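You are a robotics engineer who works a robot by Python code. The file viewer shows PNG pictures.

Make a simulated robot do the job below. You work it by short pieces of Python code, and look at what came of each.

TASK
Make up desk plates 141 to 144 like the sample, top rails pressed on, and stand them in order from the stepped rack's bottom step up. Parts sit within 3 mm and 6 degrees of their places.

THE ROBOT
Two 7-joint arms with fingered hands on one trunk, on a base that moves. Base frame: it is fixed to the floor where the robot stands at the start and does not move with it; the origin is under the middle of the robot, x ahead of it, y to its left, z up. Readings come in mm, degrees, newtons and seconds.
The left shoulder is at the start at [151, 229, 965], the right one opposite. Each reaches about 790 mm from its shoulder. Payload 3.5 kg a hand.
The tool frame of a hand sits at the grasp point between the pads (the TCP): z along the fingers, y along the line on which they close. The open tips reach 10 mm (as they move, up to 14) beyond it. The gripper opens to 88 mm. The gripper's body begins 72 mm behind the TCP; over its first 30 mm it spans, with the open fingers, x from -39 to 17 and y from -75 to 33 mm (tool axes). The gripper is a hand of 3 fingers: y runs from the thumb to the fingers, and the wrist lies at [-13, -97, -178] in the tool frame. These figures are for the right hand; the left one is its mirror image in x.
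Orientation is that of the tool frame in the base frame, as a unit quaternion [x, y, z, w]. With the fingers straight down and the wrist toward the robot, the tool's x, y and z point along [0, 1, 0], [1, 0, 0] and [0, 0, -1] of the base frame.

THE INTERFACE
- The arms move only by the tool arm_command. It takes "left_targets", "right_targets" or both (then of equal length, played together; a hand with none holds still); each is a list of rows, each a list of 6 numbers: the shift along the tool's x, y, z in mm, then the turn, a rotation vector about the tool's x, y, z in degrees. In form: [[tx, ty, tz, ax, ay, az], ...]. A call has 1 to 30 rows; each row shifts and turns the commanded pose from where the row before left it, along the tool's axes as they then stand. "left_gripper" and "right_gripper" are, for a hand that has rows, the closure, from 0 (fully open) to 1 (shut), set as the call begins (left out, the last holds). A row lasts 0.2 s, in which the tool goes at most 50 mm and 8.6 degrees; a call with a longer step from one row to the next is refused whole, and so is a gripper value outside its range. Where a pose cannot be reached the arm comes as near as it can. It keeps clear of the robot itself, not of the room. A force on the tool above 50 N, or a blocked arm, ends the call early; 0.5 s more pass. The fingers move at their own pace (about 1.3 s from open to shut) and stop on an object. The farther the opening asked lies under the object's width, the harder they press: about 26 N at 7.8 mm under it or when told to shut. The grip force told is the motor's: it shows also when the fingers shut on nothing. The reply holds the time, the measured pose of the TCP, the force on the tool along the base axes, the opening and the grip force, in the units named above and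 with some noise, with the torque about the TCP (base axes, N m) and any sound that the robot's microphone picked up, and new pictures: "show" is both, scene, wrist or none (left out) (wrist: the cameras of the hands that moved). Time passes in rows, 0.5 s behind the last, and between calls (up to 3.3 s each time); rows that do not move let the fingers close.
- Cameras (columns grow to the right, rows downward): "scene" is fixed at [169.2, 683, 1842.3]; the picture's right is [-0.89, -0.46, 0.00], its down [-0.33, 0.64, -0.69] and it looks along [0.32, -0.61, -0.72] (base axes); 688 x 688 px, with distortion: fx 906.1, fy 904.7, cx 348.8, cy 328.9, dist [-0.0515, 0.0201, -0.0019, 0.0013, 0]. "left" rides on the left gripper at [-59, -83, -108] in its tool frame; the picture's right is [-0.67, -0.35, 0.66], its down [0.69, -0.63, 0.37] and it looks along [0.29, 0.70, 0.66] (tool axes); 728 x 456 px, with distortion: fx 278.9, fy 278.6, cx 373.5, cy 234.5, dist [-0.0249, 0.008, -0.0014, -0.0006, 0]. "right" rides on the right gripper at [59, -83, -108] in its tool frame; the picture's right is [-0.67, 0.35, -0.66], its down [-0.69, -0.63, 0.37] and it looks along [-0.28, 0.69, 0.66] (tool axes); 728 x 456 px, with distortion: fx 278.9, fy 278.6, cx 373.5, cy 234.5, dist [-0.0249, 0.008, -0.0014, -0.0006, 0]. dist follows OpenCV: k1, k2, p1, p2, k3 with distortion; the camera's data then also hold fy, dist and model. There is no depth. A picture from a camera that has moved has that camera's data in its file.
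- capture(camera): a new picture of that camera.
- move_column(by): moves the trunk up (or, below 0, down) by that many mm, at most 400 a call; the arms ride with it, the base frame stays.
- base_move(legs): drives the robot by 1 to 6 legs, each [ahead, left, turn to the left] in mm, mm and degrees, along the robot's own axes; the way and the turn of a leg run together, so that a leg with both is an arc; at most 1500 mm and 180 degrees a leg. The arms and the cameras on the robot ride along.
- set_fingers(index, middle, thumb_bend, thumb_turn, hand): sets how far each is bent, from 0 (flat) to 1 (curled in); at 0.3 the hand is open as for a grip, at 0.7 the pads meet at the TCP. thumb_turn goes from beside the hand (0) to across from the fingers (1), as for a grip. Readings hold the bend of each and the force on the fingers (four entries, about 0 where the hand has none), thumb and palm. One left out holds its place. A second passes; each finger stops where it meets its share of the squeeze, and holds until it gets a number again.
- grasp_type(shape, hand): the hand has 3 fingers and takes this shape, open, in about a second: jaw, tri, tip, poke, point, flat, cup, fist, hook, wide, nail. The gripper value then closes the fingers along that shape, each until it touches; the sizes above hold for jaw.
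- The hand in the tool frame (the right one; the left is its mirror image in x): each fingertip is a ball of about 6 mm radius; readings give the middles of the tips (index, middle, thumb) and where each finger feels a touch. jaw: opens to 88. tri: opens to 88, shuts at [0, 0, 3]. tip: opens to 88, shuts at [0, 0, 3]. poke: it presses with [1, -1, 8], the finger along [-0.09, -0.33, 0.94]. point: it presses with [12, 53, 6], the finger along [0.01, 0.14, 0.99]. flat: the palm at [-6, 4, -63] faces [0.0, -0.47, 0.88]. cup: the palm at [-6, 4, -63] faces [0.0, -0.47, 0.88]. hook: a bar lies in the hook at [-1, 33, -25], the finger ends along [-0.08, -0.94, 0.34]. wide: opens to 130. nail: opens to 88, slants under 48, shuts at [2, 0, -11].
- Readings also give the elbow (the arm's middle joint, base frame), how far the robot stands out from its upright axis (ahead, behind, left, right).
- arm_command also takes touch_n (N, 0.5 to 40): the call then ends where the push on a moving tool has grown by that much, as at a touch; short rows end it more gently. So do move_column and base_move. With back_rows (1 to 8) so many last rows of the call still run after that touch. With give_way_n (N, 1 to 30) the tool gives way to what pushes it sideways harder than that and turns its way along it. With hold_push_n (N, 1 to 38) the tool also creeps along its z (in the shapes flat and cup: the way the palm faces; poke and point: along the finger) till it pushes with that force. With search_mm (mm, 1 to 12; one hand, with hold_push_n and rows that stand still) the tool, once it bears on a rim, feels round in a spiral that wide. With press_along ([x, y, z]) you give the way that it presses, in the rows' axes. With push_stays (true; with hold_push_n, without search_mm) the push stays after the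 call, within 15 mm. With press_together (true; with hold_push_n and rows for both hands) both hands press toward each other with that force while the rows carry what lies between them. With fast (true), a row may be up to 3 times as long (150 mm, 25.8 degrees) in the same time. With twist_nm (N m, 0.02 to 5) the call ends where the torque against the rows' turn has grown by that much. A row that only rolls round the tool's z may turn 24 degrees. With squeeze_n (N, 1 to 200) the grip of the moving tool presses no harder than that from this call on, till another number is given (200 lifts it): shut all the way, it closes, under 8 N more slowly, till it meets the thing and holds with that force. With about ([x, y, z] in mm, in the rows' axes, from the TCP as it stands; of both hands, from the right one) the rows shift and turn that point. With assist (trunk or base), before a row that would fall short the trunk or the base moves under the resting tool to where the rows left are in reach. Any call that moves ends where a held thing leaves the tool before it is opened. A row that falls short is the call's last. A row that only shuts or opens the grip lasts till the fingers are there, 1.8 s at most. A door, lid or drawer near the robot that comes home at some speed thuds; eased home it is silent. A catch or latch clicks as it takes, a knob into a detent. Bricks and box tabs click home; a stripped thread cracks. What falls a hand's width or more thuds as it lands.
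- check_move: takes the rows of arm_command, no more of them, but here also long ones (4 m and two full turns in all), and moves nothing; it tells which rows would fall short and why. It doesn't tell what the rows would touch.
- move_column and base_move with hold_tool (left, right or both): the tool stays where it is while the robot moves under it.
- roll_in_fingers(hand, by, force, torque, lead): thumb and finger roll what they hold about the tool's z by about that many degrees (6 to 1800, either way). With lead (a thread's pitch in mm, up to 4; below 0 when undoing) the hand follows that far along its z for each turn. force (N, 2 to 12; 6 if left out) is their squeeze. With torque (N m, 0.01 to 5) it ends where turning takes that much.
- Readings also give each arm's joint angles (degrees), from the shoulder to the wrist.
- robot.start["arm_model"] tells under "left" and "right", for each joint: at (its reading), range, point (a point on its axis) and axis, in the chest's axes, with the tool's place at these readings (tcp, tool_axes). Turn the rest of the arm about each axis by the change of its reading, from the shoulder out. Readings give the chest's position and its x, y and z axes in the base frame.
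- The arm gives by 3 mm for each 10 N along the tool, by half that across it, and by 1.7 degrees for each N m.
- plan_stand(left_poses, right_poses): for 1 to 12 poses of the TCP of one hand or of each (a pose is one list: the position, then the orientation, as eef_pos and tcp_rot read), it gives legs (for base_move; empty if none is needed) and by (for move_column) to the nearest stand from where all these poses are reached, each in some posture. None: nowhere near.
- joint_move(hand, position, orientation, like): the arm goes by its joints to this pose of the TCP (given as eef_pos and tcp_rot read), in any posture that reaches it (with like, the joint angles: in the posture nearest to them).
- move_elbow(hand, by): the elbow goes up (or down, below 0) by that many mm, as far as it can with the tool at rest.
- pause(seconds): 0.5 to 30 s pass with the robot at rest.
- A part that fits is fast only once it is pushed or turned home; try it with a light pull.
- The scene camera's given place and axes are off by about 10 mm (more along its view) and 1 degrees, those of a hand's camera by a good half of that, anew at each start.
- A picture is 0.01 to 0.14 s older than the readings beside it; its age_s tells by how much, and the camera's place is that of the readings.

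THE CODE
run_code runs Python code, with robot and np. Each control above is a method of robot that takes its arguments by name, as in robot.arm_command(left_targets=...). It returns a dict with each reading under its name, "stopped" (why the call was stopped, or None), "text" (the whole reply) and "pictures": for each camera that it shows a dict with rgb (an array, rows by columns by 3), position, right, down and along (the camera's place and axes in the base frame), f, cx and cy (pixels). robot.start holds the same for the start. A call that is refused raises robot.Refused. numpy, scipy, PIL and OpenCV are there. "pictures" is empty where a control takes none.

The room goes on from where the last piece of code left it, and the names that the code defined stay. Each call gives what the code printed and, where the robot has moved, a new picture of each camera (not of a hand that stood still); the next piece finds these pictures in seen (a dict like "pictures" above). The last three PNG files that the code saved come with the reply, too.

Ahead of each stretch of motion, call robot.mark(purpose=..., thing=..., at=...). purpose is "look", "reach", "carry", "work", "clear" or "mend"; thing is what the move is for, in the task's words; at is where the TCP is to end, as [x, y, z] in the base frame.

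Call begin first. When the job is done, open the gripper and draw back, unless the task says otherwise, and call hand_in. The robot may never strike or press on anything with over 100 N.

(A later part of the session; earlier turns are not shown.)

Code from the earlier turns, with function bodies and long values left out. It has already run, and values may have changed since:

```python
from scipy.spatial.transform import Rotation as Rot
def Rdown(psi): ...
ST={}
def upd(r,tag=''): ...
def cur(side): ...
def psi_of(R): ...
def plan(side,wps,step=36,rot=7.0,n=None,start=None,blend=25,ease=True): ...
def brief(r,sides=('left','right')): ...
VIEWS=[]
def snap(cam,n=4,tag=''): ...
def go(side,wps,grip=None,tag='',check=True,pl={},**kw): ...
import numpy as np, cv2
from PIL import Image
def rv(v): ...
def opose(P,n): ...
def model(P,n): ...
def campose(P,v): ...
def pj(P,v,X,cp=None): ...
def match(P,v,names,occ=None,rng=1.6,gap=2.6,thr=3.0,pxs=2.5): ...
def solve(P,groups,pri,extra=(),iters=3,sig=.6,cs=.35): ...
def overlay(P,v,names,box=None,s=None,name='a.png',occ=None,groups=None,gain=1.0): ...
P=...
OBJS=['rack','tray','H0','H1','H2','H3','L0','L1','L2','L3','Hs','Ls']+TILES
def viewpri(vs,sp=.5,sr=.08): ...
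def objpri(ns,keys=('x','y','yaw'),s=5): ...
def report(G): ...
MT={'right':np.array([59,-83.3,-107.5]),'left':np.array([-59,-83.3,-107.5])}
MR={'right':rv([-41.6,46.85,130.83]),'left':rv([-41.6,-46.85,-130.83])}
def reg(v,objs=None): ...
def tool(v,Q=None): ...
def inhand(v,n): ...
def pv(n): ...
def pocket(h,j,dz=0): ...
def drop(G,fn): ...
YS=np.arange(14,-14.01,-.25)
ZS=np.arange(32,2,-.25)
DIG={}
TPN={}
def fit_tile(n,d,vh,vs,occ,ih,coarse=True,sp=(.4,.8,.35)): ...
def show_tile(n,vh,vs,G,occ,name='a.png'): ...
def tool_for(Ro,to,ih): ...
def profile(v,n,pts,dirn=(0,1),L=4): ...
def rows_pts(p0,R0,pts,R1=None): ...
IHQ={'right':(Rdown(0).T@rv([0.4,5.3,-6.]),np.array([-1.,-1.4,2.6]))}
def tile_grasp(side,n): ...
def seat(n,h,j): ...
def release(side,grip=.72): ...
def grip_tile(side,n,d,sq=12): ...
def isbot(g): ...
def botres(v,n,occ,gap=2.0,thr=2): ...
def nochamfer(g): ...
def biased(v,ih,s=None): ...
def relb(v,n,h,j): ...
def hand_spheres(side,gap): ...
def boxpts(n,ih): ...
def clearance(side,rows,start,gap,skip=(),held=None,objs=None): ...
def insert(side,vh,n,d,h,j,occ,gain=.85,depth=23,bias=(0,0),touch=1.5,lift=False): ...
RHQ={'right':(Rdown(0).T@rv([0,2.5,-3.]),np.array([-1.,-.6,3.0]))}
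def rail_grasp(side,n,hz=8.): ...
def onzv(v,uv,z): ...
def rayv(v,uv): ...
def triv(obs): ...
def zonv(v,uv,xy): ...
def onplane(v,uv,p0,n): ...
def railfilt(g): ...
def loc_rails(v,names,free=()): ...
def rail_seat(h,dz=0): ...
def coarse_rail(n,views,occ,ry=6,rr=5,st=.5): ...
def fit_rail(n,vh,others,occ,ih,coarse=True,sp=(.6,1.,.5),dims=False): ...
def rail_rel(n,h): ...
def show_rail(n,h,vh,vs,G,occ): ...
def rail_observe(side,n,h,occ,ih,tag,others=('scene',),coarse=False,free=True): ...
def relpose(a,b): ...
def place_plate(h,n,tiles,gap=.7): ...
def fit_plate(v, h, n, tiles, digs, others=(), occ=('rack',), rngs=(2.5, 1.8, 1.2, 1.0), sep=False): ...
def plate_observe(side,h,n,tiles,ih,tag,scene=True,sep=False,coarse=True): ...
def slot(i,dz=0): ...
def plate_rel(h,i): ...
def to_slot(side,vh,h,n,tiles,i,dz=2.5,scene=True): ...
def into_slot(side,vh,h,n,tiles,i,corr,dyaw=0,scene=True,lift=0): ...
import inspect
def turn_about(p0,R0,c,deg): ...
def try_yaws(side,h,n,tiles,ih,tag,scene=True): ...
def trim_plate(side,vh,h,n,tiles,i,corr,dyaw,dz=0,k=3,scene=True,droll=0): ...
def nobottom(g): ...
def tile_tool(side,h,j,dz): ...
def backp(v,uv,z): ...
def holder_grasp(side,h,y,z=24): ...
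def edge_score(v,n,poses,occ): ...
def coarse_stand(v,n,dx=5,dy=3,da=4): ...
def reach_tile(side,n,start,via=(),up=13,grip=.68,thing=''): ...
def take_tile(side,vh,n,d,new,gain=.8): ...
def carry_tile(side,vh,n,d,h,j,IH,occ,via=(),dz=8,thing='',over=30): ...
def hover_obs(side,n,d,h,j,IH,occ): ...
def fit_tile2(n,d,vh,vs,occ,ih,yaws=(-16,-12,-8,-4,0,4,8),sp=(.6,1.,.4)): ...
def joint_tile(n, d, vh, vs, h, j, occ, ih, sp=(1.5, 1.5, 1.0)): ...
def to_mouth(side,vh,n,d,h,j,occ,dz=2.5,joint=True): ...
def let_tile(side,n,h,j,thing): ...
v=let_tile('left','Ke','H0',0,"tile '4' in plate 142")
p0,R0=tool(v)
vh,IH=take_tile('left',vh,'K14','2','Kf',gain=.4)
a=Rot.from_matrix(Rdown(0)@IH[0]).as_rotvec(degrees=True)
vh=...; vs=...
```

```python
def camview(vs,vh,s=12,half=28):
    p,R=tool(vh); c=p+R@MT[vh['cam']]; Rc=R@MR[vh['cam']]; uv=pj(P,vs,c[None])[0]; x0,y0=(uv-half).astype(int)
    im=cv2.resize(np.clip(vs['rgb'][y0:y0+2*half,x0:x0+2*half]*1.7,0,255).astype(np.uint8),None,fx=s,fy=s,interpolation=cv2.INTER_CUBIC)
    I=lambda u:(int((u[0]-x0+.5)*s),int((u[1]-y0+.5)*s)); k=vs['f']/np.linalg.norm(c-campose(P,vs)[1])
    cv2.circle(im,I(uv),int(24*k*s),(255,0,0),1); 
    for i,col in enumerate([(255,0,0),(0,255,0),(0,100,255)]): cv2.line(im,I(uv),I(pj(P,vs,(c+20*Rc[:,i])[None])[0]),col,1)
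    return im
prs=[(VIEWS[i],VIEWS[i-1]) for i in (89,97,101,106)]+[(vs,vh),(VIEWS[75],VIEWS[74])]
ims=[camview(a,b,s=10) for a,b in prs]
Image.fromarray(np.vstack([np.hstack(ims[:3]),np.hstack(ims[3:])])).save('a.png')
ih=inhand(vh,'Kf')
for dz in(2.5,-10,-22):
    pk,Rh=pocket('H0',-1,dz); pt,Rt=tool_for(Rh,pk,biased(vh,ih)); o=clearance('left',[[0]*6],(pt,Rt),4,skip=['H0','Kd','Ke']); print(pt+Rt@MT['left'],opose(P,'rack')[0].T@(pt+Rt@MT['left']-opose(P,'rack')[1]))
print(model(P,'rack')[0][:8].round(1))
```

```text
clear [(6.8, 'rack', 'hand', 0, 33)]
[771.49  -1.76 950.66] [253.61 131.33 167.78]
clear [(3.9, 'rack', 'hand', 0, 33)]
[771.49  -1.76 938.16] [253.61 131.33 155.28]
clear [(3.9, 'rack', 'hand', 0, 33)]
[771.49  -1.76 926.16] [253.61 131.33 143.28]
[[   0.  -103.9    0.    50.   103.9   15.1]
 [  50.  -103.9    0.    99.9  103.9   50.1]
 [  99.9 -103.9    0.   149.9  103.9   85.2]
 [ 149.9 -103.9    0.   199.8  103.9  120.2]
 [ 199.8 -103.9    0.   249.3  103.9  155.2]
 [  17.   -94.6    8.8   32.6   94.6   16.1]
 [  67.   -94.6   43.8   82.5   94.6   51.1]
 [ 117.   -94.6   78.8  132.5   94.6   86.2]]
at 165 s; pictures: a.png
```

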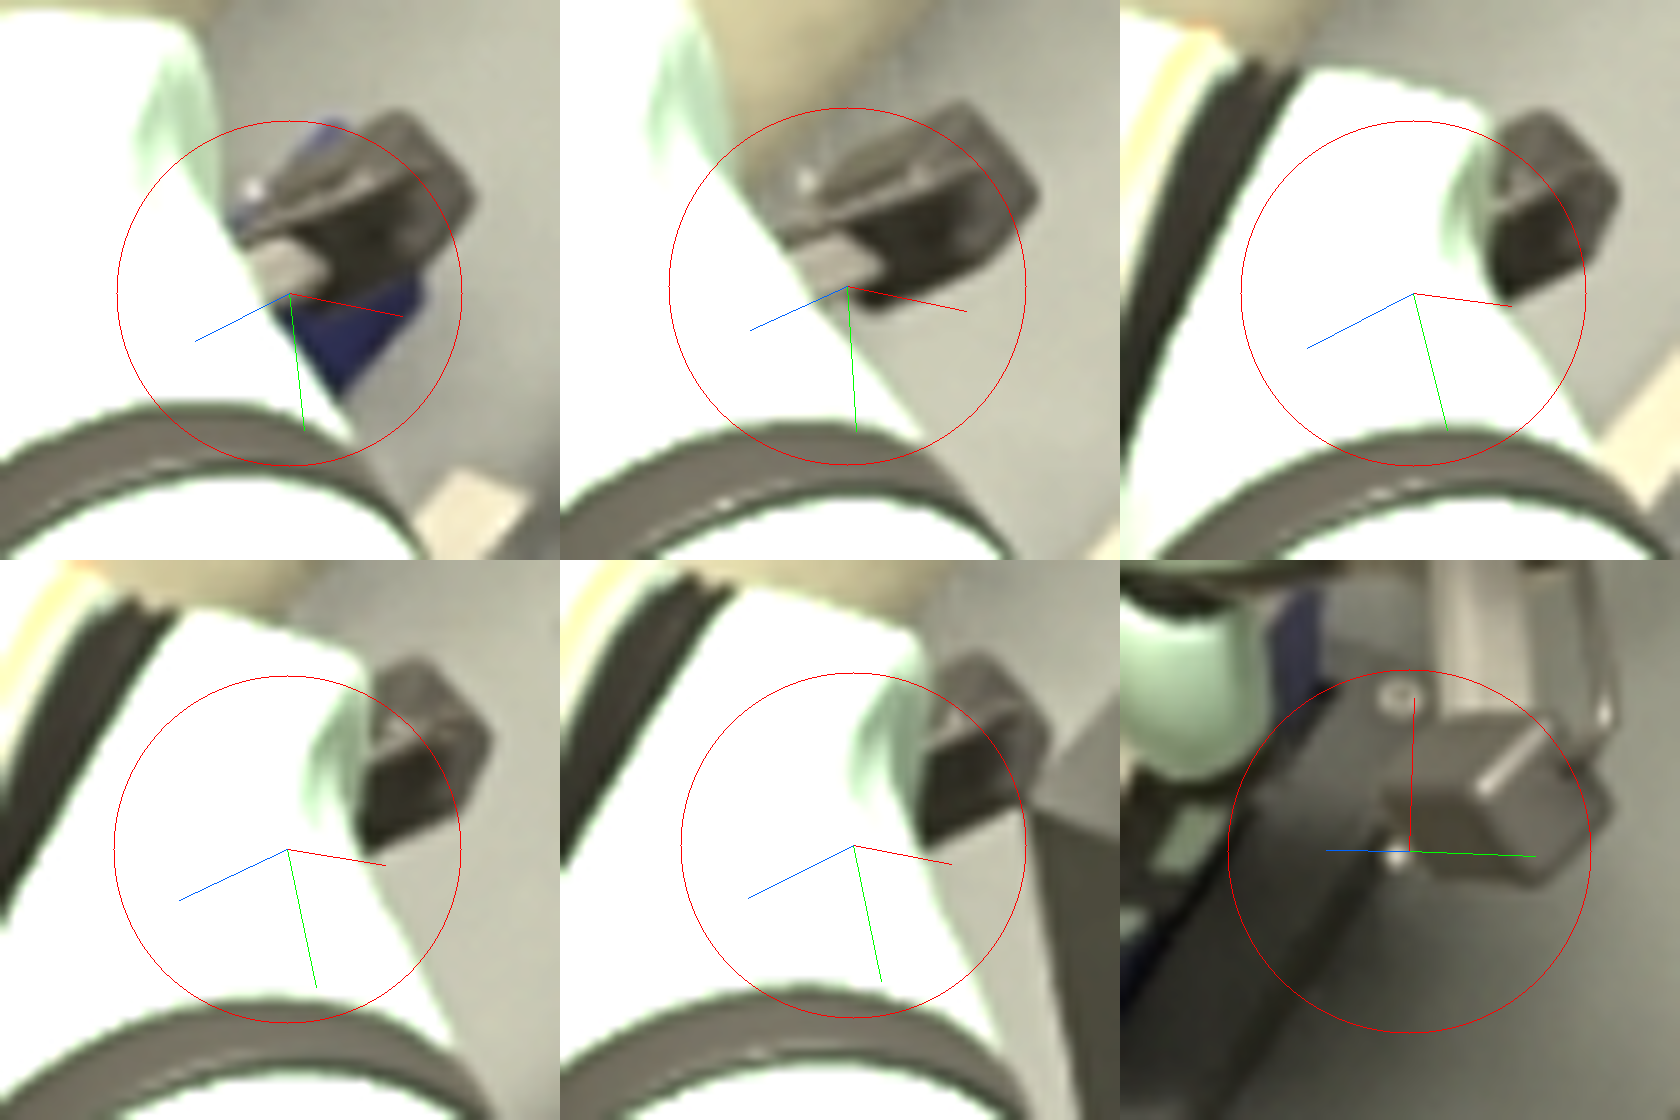

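```python
vh,vs=to_mouth('left',vh,'Kf','2','H0',-1,['H0','Kd','Ke'])
```

```text
t 165.4 stopped: None
left [861.9  66.7 853.6] psi 5.96 tilt [ 0.5  -8.01] F [-0.1, 0.1, -0.1] gap 0.0 grip 11.5 elbow [512.8, 244.0, 1074.0] q [ 94.  51. -82.  75.  69. -63.  85.]
  >> left_touch [[-6.2, -1.7, 3.0], [9.2, 1.6, 3.3], [-0.3, -4.5, 3.1]]
  >> left joints allow a turn about the tool's z of [80.0, -70.0]
116 left mouth Kf 677 med 0.14 [-0.06  0.59  0.95 -0.07  0.04 -0.17]
 tool [861.77  65.92 854.13] psi 5.87 [ 0.39 -7.94]
[861.31 100.89   0.    -1.65   0.     0.  ] arm err [0.18 0.31 0.01]
Kf [861.82  67.68  34.73  -0.44   0.36  -1.22] sd [0.21 0.17 0.27 0.56 0.22 0.29] [('left', 97, 0.16), ('left', 73, 0.17)] pin [-0.05  0.06  0.08] inhand [ 2.02 -4.82 36.19] [ 0.28  6.71 -6.3 ]
REL (array([0.97, 0.38, 2.45]), array([ 0.37, -1.22,  1.21]))
scene off [0. 0. 0.] [(275, 0.15), (94, 0.16), (73, 0.18), (14, 0.2), (67, 0.2)] pin [-0.02 -0.35 -0.28] sd [0.15 0.14 0.18 0.61 0.21 0.29]
JOINT REL [1.37 0.79 1.93] [ 0.47 -1.69  2.31]
at 165 s; pictures: scene, left, a.png
```

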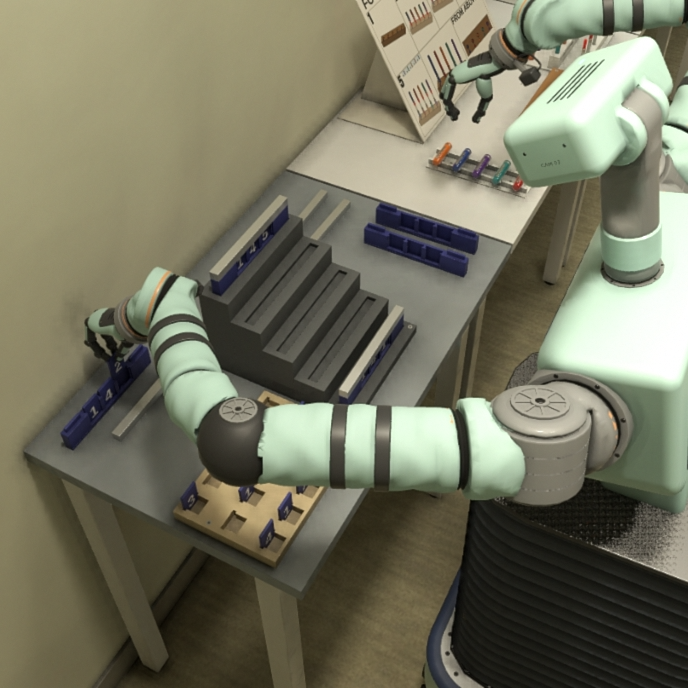

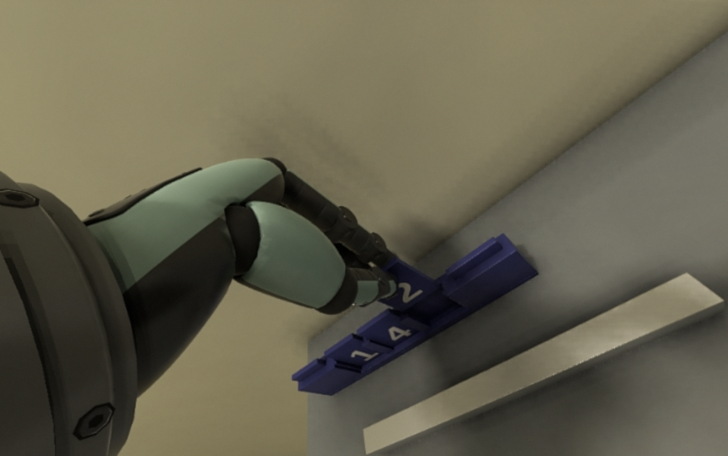

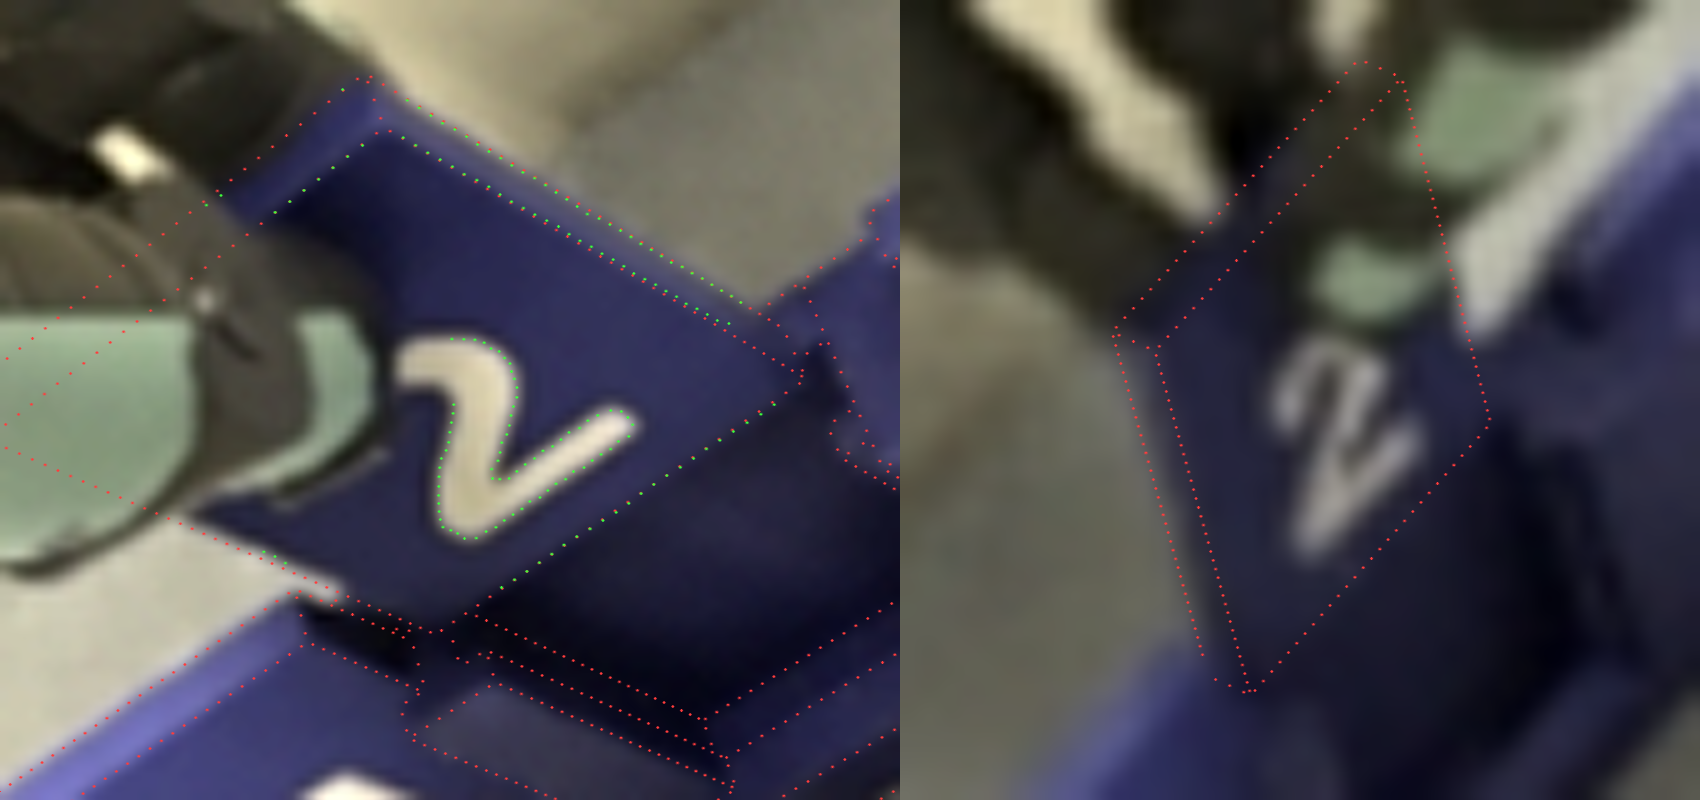

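```python
r,vh=insert('left',vh,'Kf','2','H0',-1,['H0','Kd','Ke'],gain=.95,bias=(0,-.1),depth=21)
```

```text
t 168.4 stopped: None
left [860.4  64.4 830.7] psi 4.97 tilt [ 0.28 -6.48] F [0.0, 0.2, 0.7] gap 0.0 grip 11.8 elbow [515.1, 237.9, 1060.8] q [ 92.  49. -82.  73.  69. -61.  82.]
  >> left_touch [[-4.0, -0.1, 2.3], [10.0, 1.0, 2.9], [-0.7, -3.8, 2.6]]
  >> left joints allow a turn about the tool's z of [70.0, -70.0]
118 left in Kf 447 med 0.15 [-0.6   0.77  0.94  0.04 -0.05 -0.1 ]
 tool [860.55  64.82 831.54] psi 4.84 [ 0.29 -6.52]
[861.53 101.41   0.    -1.57   0.     0.  ]
Kf [859.87  67.07  12.38   0.22   0.41   0.28] sd [0.22 0.2  0.29 0.89 0.3  0.41] [('left', 34, 0.23), ('left', 71, 0.17)] pin [ 0.42  0.25 -0.2 ] inhand [ 2.47 -4.61 35.98] [ 0.42  6.79 -4.62]
REL (array([ -1.21,  -0.8 , -19.89]), array([0.4 , 0.29, 1.79]))
at 168 s; pictures: scene, left, a.png
```

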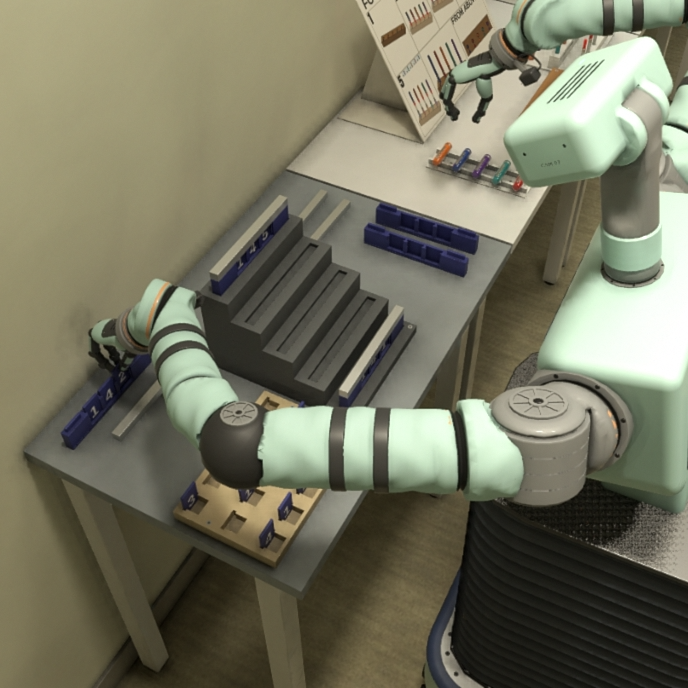

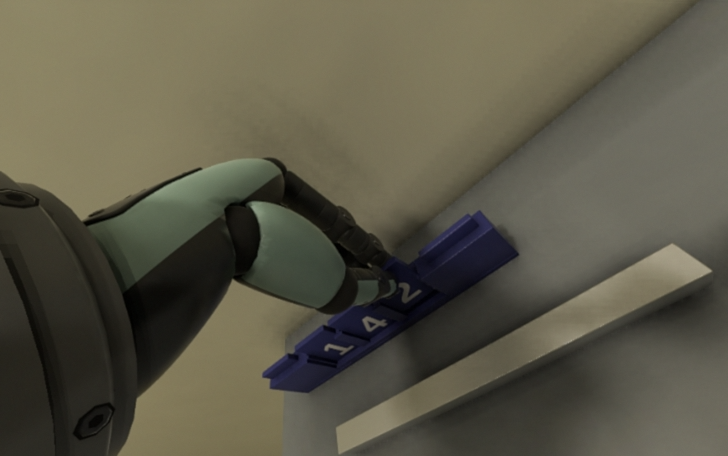

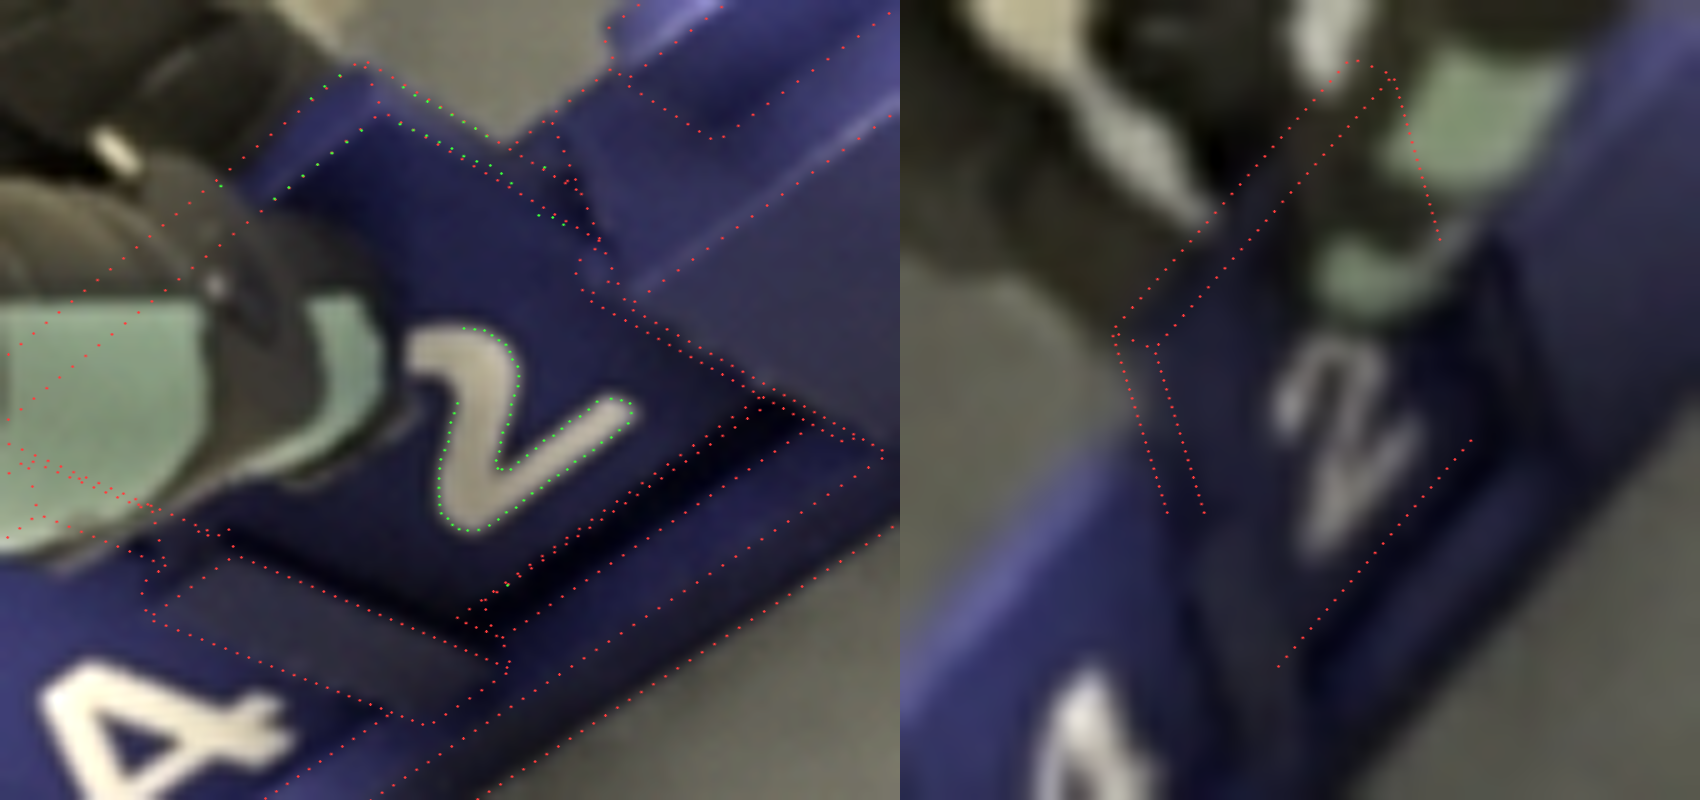

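```python
v=let_tile('left','Kf','H0',-1,"tile '2' in plate 142"); T2=('Kd','Ke','Kf')
RHQ['left']=(Rdown(0).T@rv([0,2.5,0]),np.array([0,-1.6,3.]))
def rail_grasp2(side,n,hz=7.5,oy=0):
    R,t=opose(P,n); Rt=R@RHQ[side][0].T; return t+R@[0,oy,hz]-Rt@RHQ[side][1],Rt
pg,Rg=rail_grasp2('left','L0',oy=4); p0,R0=tool(v); print(pg,psi_of(Rg))
wps=[(p0+[-2,4,36],Rot.from_matrix([R0,Rg]).mean().as_matrix(),16),(pg+[0,6,66],Rg,20),(pg+[0,2,17],Rg)]
rows=plan('left',wps,start=(p0,R0),step=22); o=clearance('left',rows,(p0,R0),26); print(len(rows))
o=clearance('left',rows_pts(pg+[0,2,17],Rg,[pg]),(pg+[0,2,17],Rg),25)
```

```text
t 169.9 stopped: None
left [860.4  64.3 830.6] psi 4.97 tilt [ 0.2 -6.4] F [0.6, -0.9, 0.7] gap 26.4 grip 0.1 elbow [515.1, 237.9, 1060.8] q [ 92.  49. -82.  73.  69. -61.  82.]
  >> left_mean force [0.26, -0.17, -0.02]
  >> right_mean force [-0.04, 0.02, 0.2]
  >> left joints allow a turn about the tool's z of [70.0, -70.0]
120 left released Kf 389 med 0.13 [-0.63  0.8   1.07  0.06 -0.06 -0.09]
 tool [860.48  64.79 831.55] psi 4.86 [ 0.27 -6.48]
[861.53 101.48   0.    -1.54   0.     0.  ]
[810.66  61.64 793.45] -1.6222678740195073
clear [(4.7, 'rack', 'hand', 0, 33), (9.8, 'L0', 'hand', 7, 10), (11.7, 'Kf', 'hand', 0, 5), (13.0, 'H0', 'hand', 7, 1)]
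8
clear [(4.5, 'L0', 'hand', 0, 10), (8.9, 'H0', 'hand', 0, 2), (9.1, 'rack', 'hand', 0, 33), (13.2, 'Kf', 'hand', 0, 8)]
at 170 s; pictures: scene, left, b.png
```

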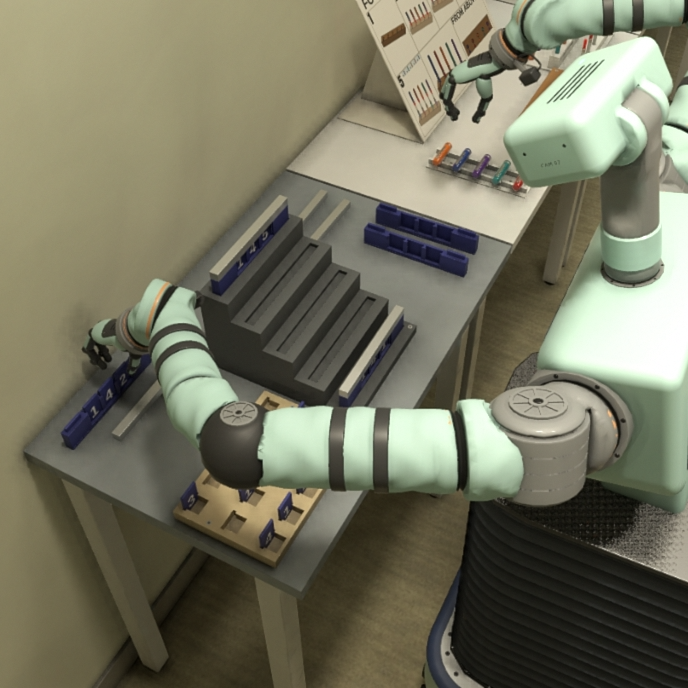

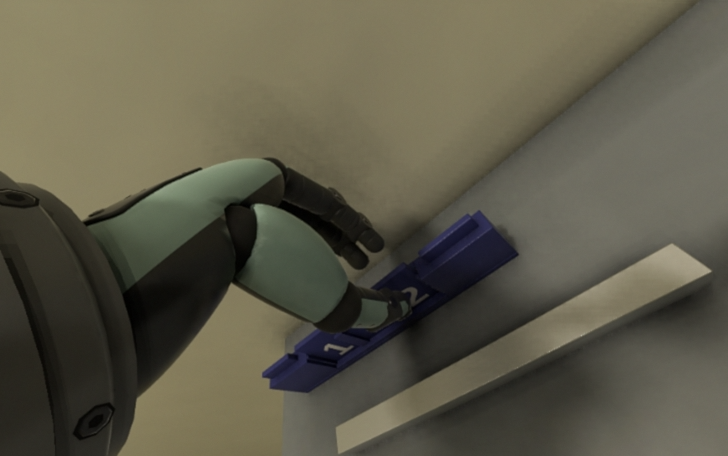

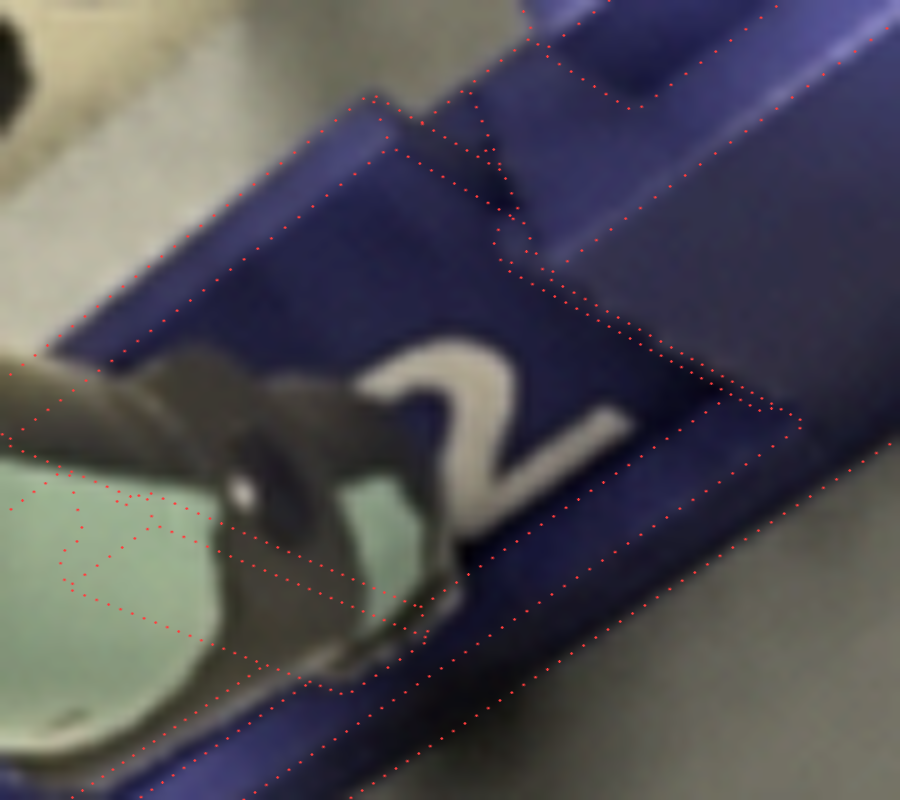

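```python
robot.mark(purpose='reach',thing='top rail for plate 142',at=[float(x) for x in pg])
r=go('left',wps,pl=dict(start=(p0,R0),step=22),grip=.71)
vh=snap('left',6,'pre L0'); reg(vh,OBJS); G=loc_rails(vh,['H0','L0']+list(T2),free=['L0'])
pg,Rg=rail_grasp2('left','L0',oy=4); print('err',tool(vh)[0]-pg,cur('left')[0]-pg)
overlay(P,vh,OBJS,occ=OBJS,box=(200,0,728,456),s=2,gain=1.3)
```

```text
t 171.8 stopped: None
left [809.7  64.8 809.4] psi -1.62 tilt [-0.12 -2.51] F [-0.1, -0.7, 0.3] gap 25.7 grip 0.0 elbow [499.5, 268.2, 1060.4] q [ 90.  56. -83.  85.  70. -60.  81.]
  >> left joints allow a turn about the tool's z of [90.0, -100.0]
121 left pre L0 321 med 0.16 [ 1.21  1.23 -0.26 -0.01  0.02 -0.03]
tool [811.23  65.26 808.84] [array([809.3 ,  59.07,   0.  ,  -1.68,   0.  ,   0.  ])]
err [ 0.35  2.24 15.39] [-1.18  1.77 15.95]
at 172 s; pictures: scene, left, a.png
```

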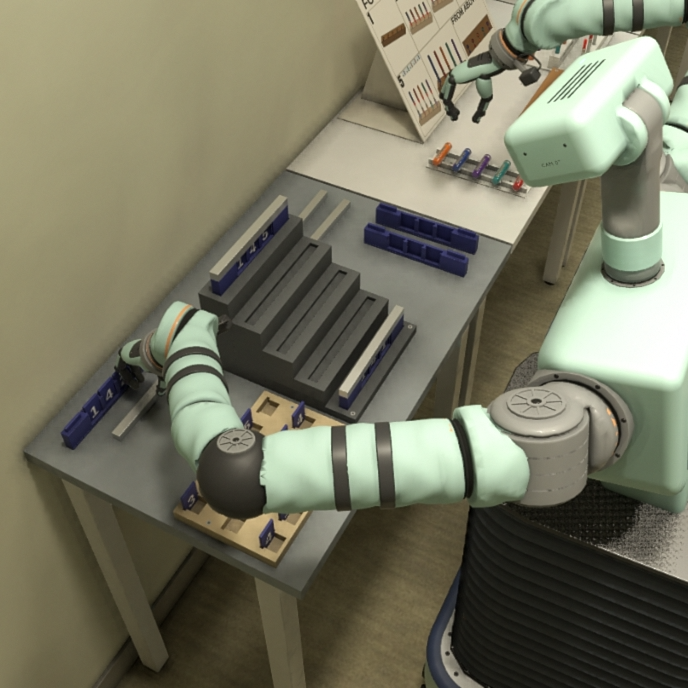

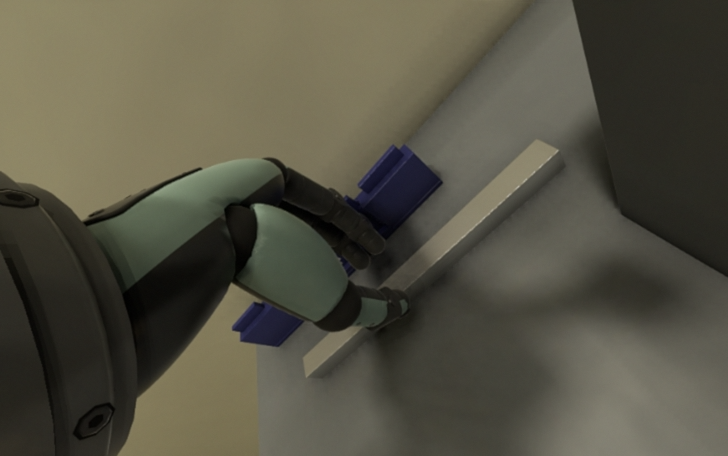

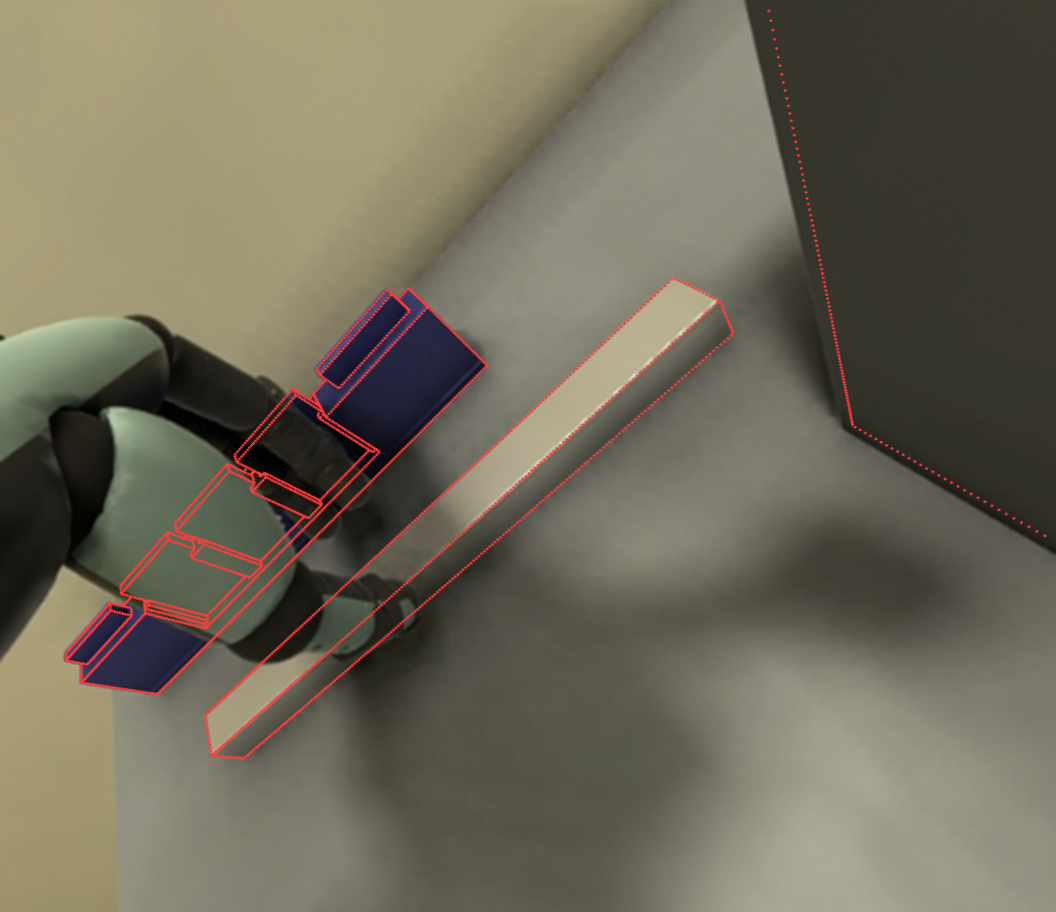

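```python
for rg in(13,9,5,3,1.5):
    G=drop(match(P,vh,['rack'],rng=rg,gap=rg+.8),railfilt)+drop(match(P,vh,['H0','L0'],rng=min(rg,3),gap=min(rg,3)+.8),railfilt)
    solve(P,G,{**viewpri([vh],1.2,.1),**objpri(['H0','L0'],s=4)},cs=max(.3,rg/2))
report(G); print(tool(vh)[0],pv('H0'),pv('L0'))
for k,j in zip(T2,(1,0,-1)): seat(k,'H0',j)
pg,Rg=rail_grasp2('left','L0',oy=5); p0,R0=tool(vh); print('err',p0-pg)
clearance('left',rows_pts(p0,R0,[pg]),(p0,R0),25)
overlay(P,vh,OBJS,occ=OBJS,box=(200,0,728,456),s=2,gain=1.3)
```

```text
121 left pre L0 368 med 0.14 [ 0.6  -0.15 -0.07 -0.07  0.12  0.01]
[810.42  63.84 808.83] [860.59 100.05   0.    -1.46   0.     0.  ] [808.46  57.58   0.    -1.59   0.     0.  ]
err [ 0.35  1.3  15.38]
clear [(4.4, 'L0', 'hand', 0, 10), (9.2, 'H0', 'hand', 0, 2), (10.2, 'rack', 'hand', 0, 33), (13.0, 'Kf', 'hand', 0, 8)]
at 172 s; pictures: a.png
```

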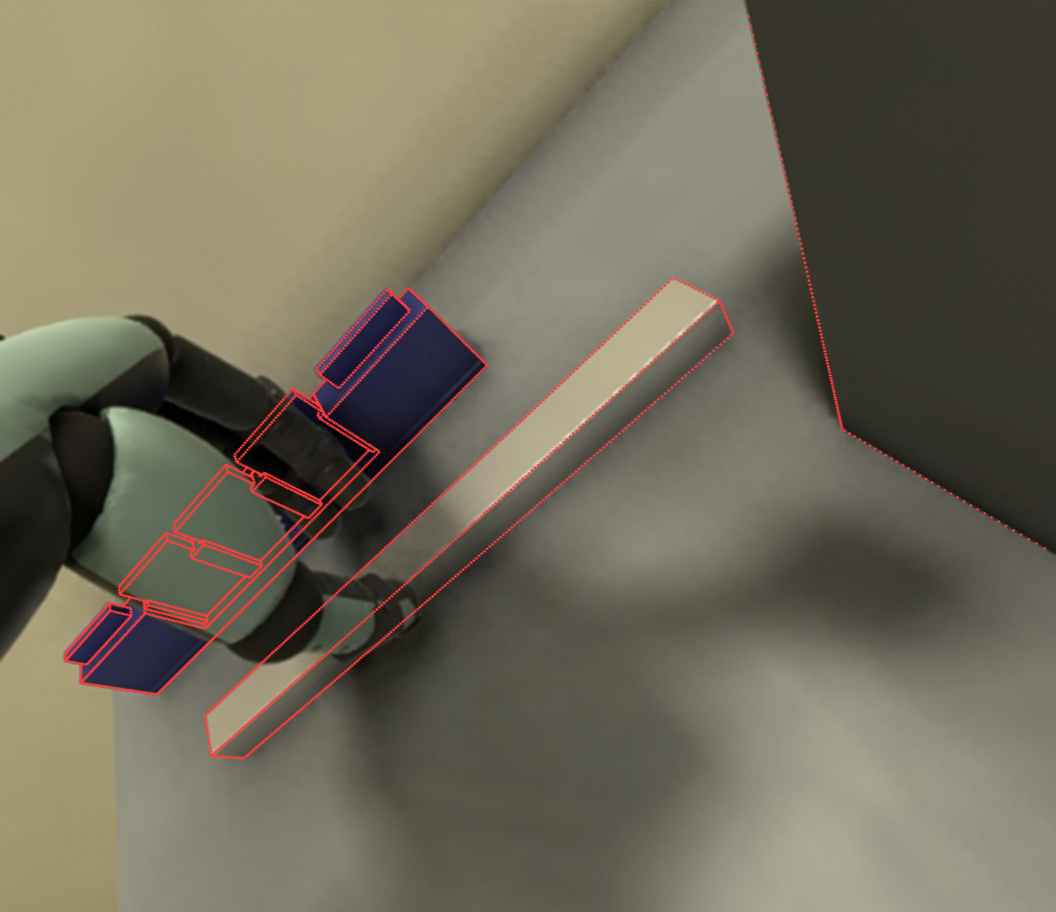

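```python
def take_rail(side,vh,n,oy,names,hz=7.5):
    pg,Rg=rail_grasp2(side,n,hz=hz,oy=oy); p0,R0=tool(vh); e=p0-pg; q=pg+[e[0]*.4,e[1]*.4,0]
    r=upd(robot.arm_command(**{side+'_targets':rows_pts(p0,R0,[q+[0,0,e[2]*.6],q+[0,0,e[2]*.25],q],Rg)},touch_n=4)); brief(r,[side])
    r=upd(robot.arm_command(**{side+'_targets':[[0]*6,[0]*6],side+'_gripper':1},squeeze_n=12)); brief(r,[side]); print(r[side+'_fingertips'],r[side+'_finger forces'])
    v=snap(side,6,'grip '+n); reg(v,OBJS); loc_rails(v,names)
    coarse_stand(v,n,dx=3,dy=1,da=5); loc_rails(v,names+[n],free=[n]); ih=inhand(v,n); print('inhand',ih[1],Rot.from_matrix(Rdown(0)@ih[0]).as_rotvec(degrees=True))
    overlay(P,v,OBJS,occ=OBJS,box=(200,0,728,456),s=2,gain=1.3); OBJS.remove(n); return v,ih
vh,IH=take_rail('left',vh,'L0',5,['H0','rack'])
```

```text
t 172.9 stopped: None
left [809.7  63.4 794.8] psi -1.62 tilt [-0.12 -2.51] F [0.1, 0.1, -0.5] gap 25.7 grip 0.0 elbow [500.7, 267.0, 1051.0] q [ 88.  55. -83.  84.  68. -59.  81.]
  >> left joints allow a turn about the tool's z of [90.0, -90.0]
t 174.4 stopped: None
left [809.8  63.5 794.8] psi -1.62 tilt [-0.12 -2.51] F [0.0, 0.6, 0.0] gap 9.9 grip 11.6 elbow [500.7, 267.0, 1051.0] q [ 88.  55. -83.  84.  68. -59.  81.]
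  >> left_mean force [-0.09, 0.22, 0.23]
  >> left_touch [[-5.3, 6.5, 2.9], [8.8, 5.9, 2.8], [-0.3, -8.5, 1.8]]
  >> right_mean force [-0.2, 0.1, -0.18]
  >> left joints allow a turn about the tool's z of [90.0, -90.0]
[[-5.0, 9.8, 2.6], [8.6, 10.3, 3.3], [0.0, -12.6, 2.5]] [7.1, 4.3, 0.0, 0.0, 11.5, 0.1]
122 left grip L0 205 med 0.12 [-0.33 -0.24  0.15 -0.01  0.07  0.01]
tool [809.82  63.24 794.17] []
coarse L0 [808.96  57.58   0.    -1.39   0.     0.  ] 0.6622874554660267
122 left grip L0 451 med 0.14 [-0.37 -0.13  0.37 -0.02  0.11 -0.02]
tool [809.73  63.29 794.31] [array([809.36,  57.31,   0.  ,  -1.46,   0.  ,   0.  ])]
inhand [-5.96 -0.69 11.42] [0.1  2.46 0.17]
at 174 s; pictures: scene, left, a.png
```

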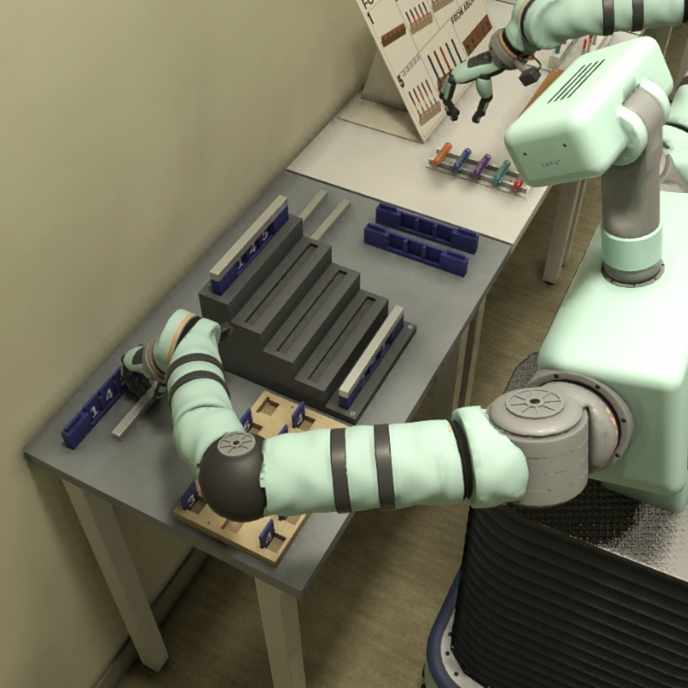

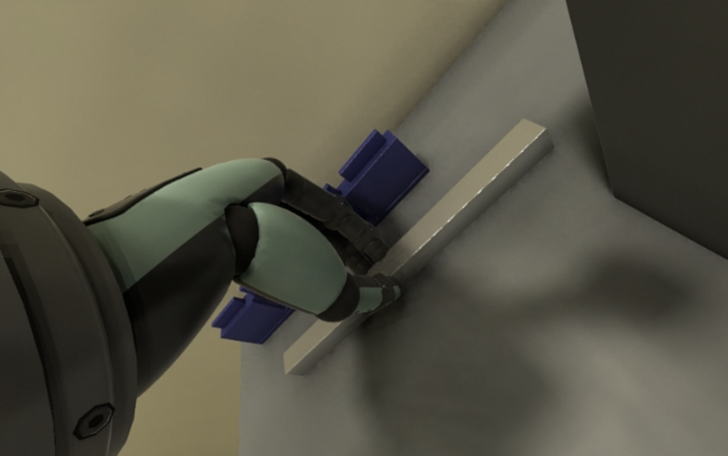

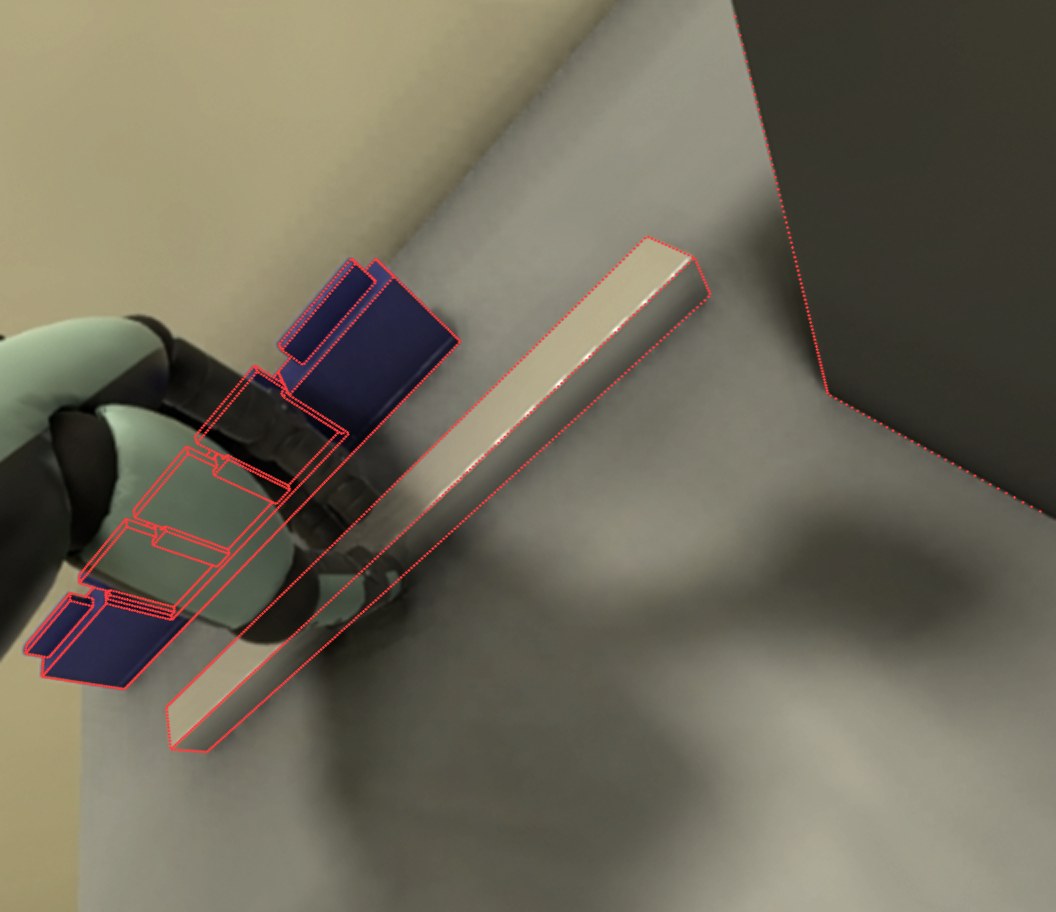

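```python
def carry_rail(side,vh,n,h,tiles,IH,via=None,dz=19,thing='',step=26):
    p0,R0=tool(vh); pk,Rh=rail_seat(h,dz); pt,Rt=tool_for(Rh,pk,IH)
    wps=(via if via is not None else [(p0+[0,4,72],R0,25)])+[(pt+[0,0,18],Rt,14),(pt,Rt)]
    r0=rows_pts(p0,R0,[p0+[0,0,3],p0+[0,0,11]]); rows=r0+plan(side,wps,start=(p0+[0,0,11],R0),step=step)
    held=np.array([[x,y,z] for x in(-7,7) for y in np.linspace(-93.6,93.6,21) for z in(0,13)])@IH[0].T+IH[1]
    o=clearance(side,rows[2:],(p0+[0,0,11],R0),12,held=held); assert o[0][0]>5
    c=robot.check_move(**{side+'_targets':rows})['text']; assert 'every row is in reach' in c,c
    robot.mark(purpose='carry',thing=thing,at=[float(x) for x in pt-[0,0,dz]])
    r=upd(robot.arm_command(**{side+'_targets':rows})); brief(r,[side]); print(r[side+'_finger forces'],len(rows))
    return rail_observe(side,n,h,[h]+list(tiles),IH,'rail hover',coarse=True)
vh,vs=carry_rail('left',vh,'L0','H0',T2,IH,thing='top rail onto plate 142')
```

```text
clear [(10.3, 'Kd', 'held', 6, 68), (10.3, 'Ke', 'held', 6, 20), (10.3, 'Kf', 'held', 6, 14), (11.1, 'rack', 'hand', 0, 33), (11.7, 'H0', 'held', 6, 80)]
t 176.6 stopped: None
left [862.1 106.5 847.6] psi -1.62 tilt [-0.12 -2.51] F [0.2, 0.3, -0.5] gap 9.8 grip 11.9 elbow [503.4, 258.1, 1069.4] q [ 92.  54. -80.  69.  82. -56.  60.]
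  >> left_touch [[-5.3, 6.5, 3.0], [9.1, 6.0, 3.0], [0.4, -8.1, 2.8]]
  >> left joints allow a turn about the tool's z of [60.0, -70.0]
[7.4, 4.0, 0.0, 0.0, 11.5, 0.0] 9
123 left rail hover 401 med 0.14 [-0.6  -0.45 -0.13 -0.12  0.07 -0.01]
 tool [861.93 105.49 847.09] psi -1.63 [-0.26 -2.51]
H0 [860.38 100.18   0.    -1.5    0.     0.  ]
coarse (np.float64(2.1911387008568664), np.float64(0.5), np.float64(1.5), 0)
L0 [861.6   99.65  52.56  -1.28   0.93   0.16] sd [0.12 0.13 0.13 0.12 0.14 1.11] [('left', 225, 0.07), ('scene', 28, 0.37)] pin [0.01 0.04 0.24] inhand [-5.81 -0.68 11.65] [1.13 2.68 0.33]
 REL c [ 1.24 -0.5  19.53] left tongue [ 0.95 -0.51 20.75] right [ 1.52 -0.49 18.31] ang [0.93 0.16 0.22]
at 177 s; pictures: scene, left, a.png, b.png
```

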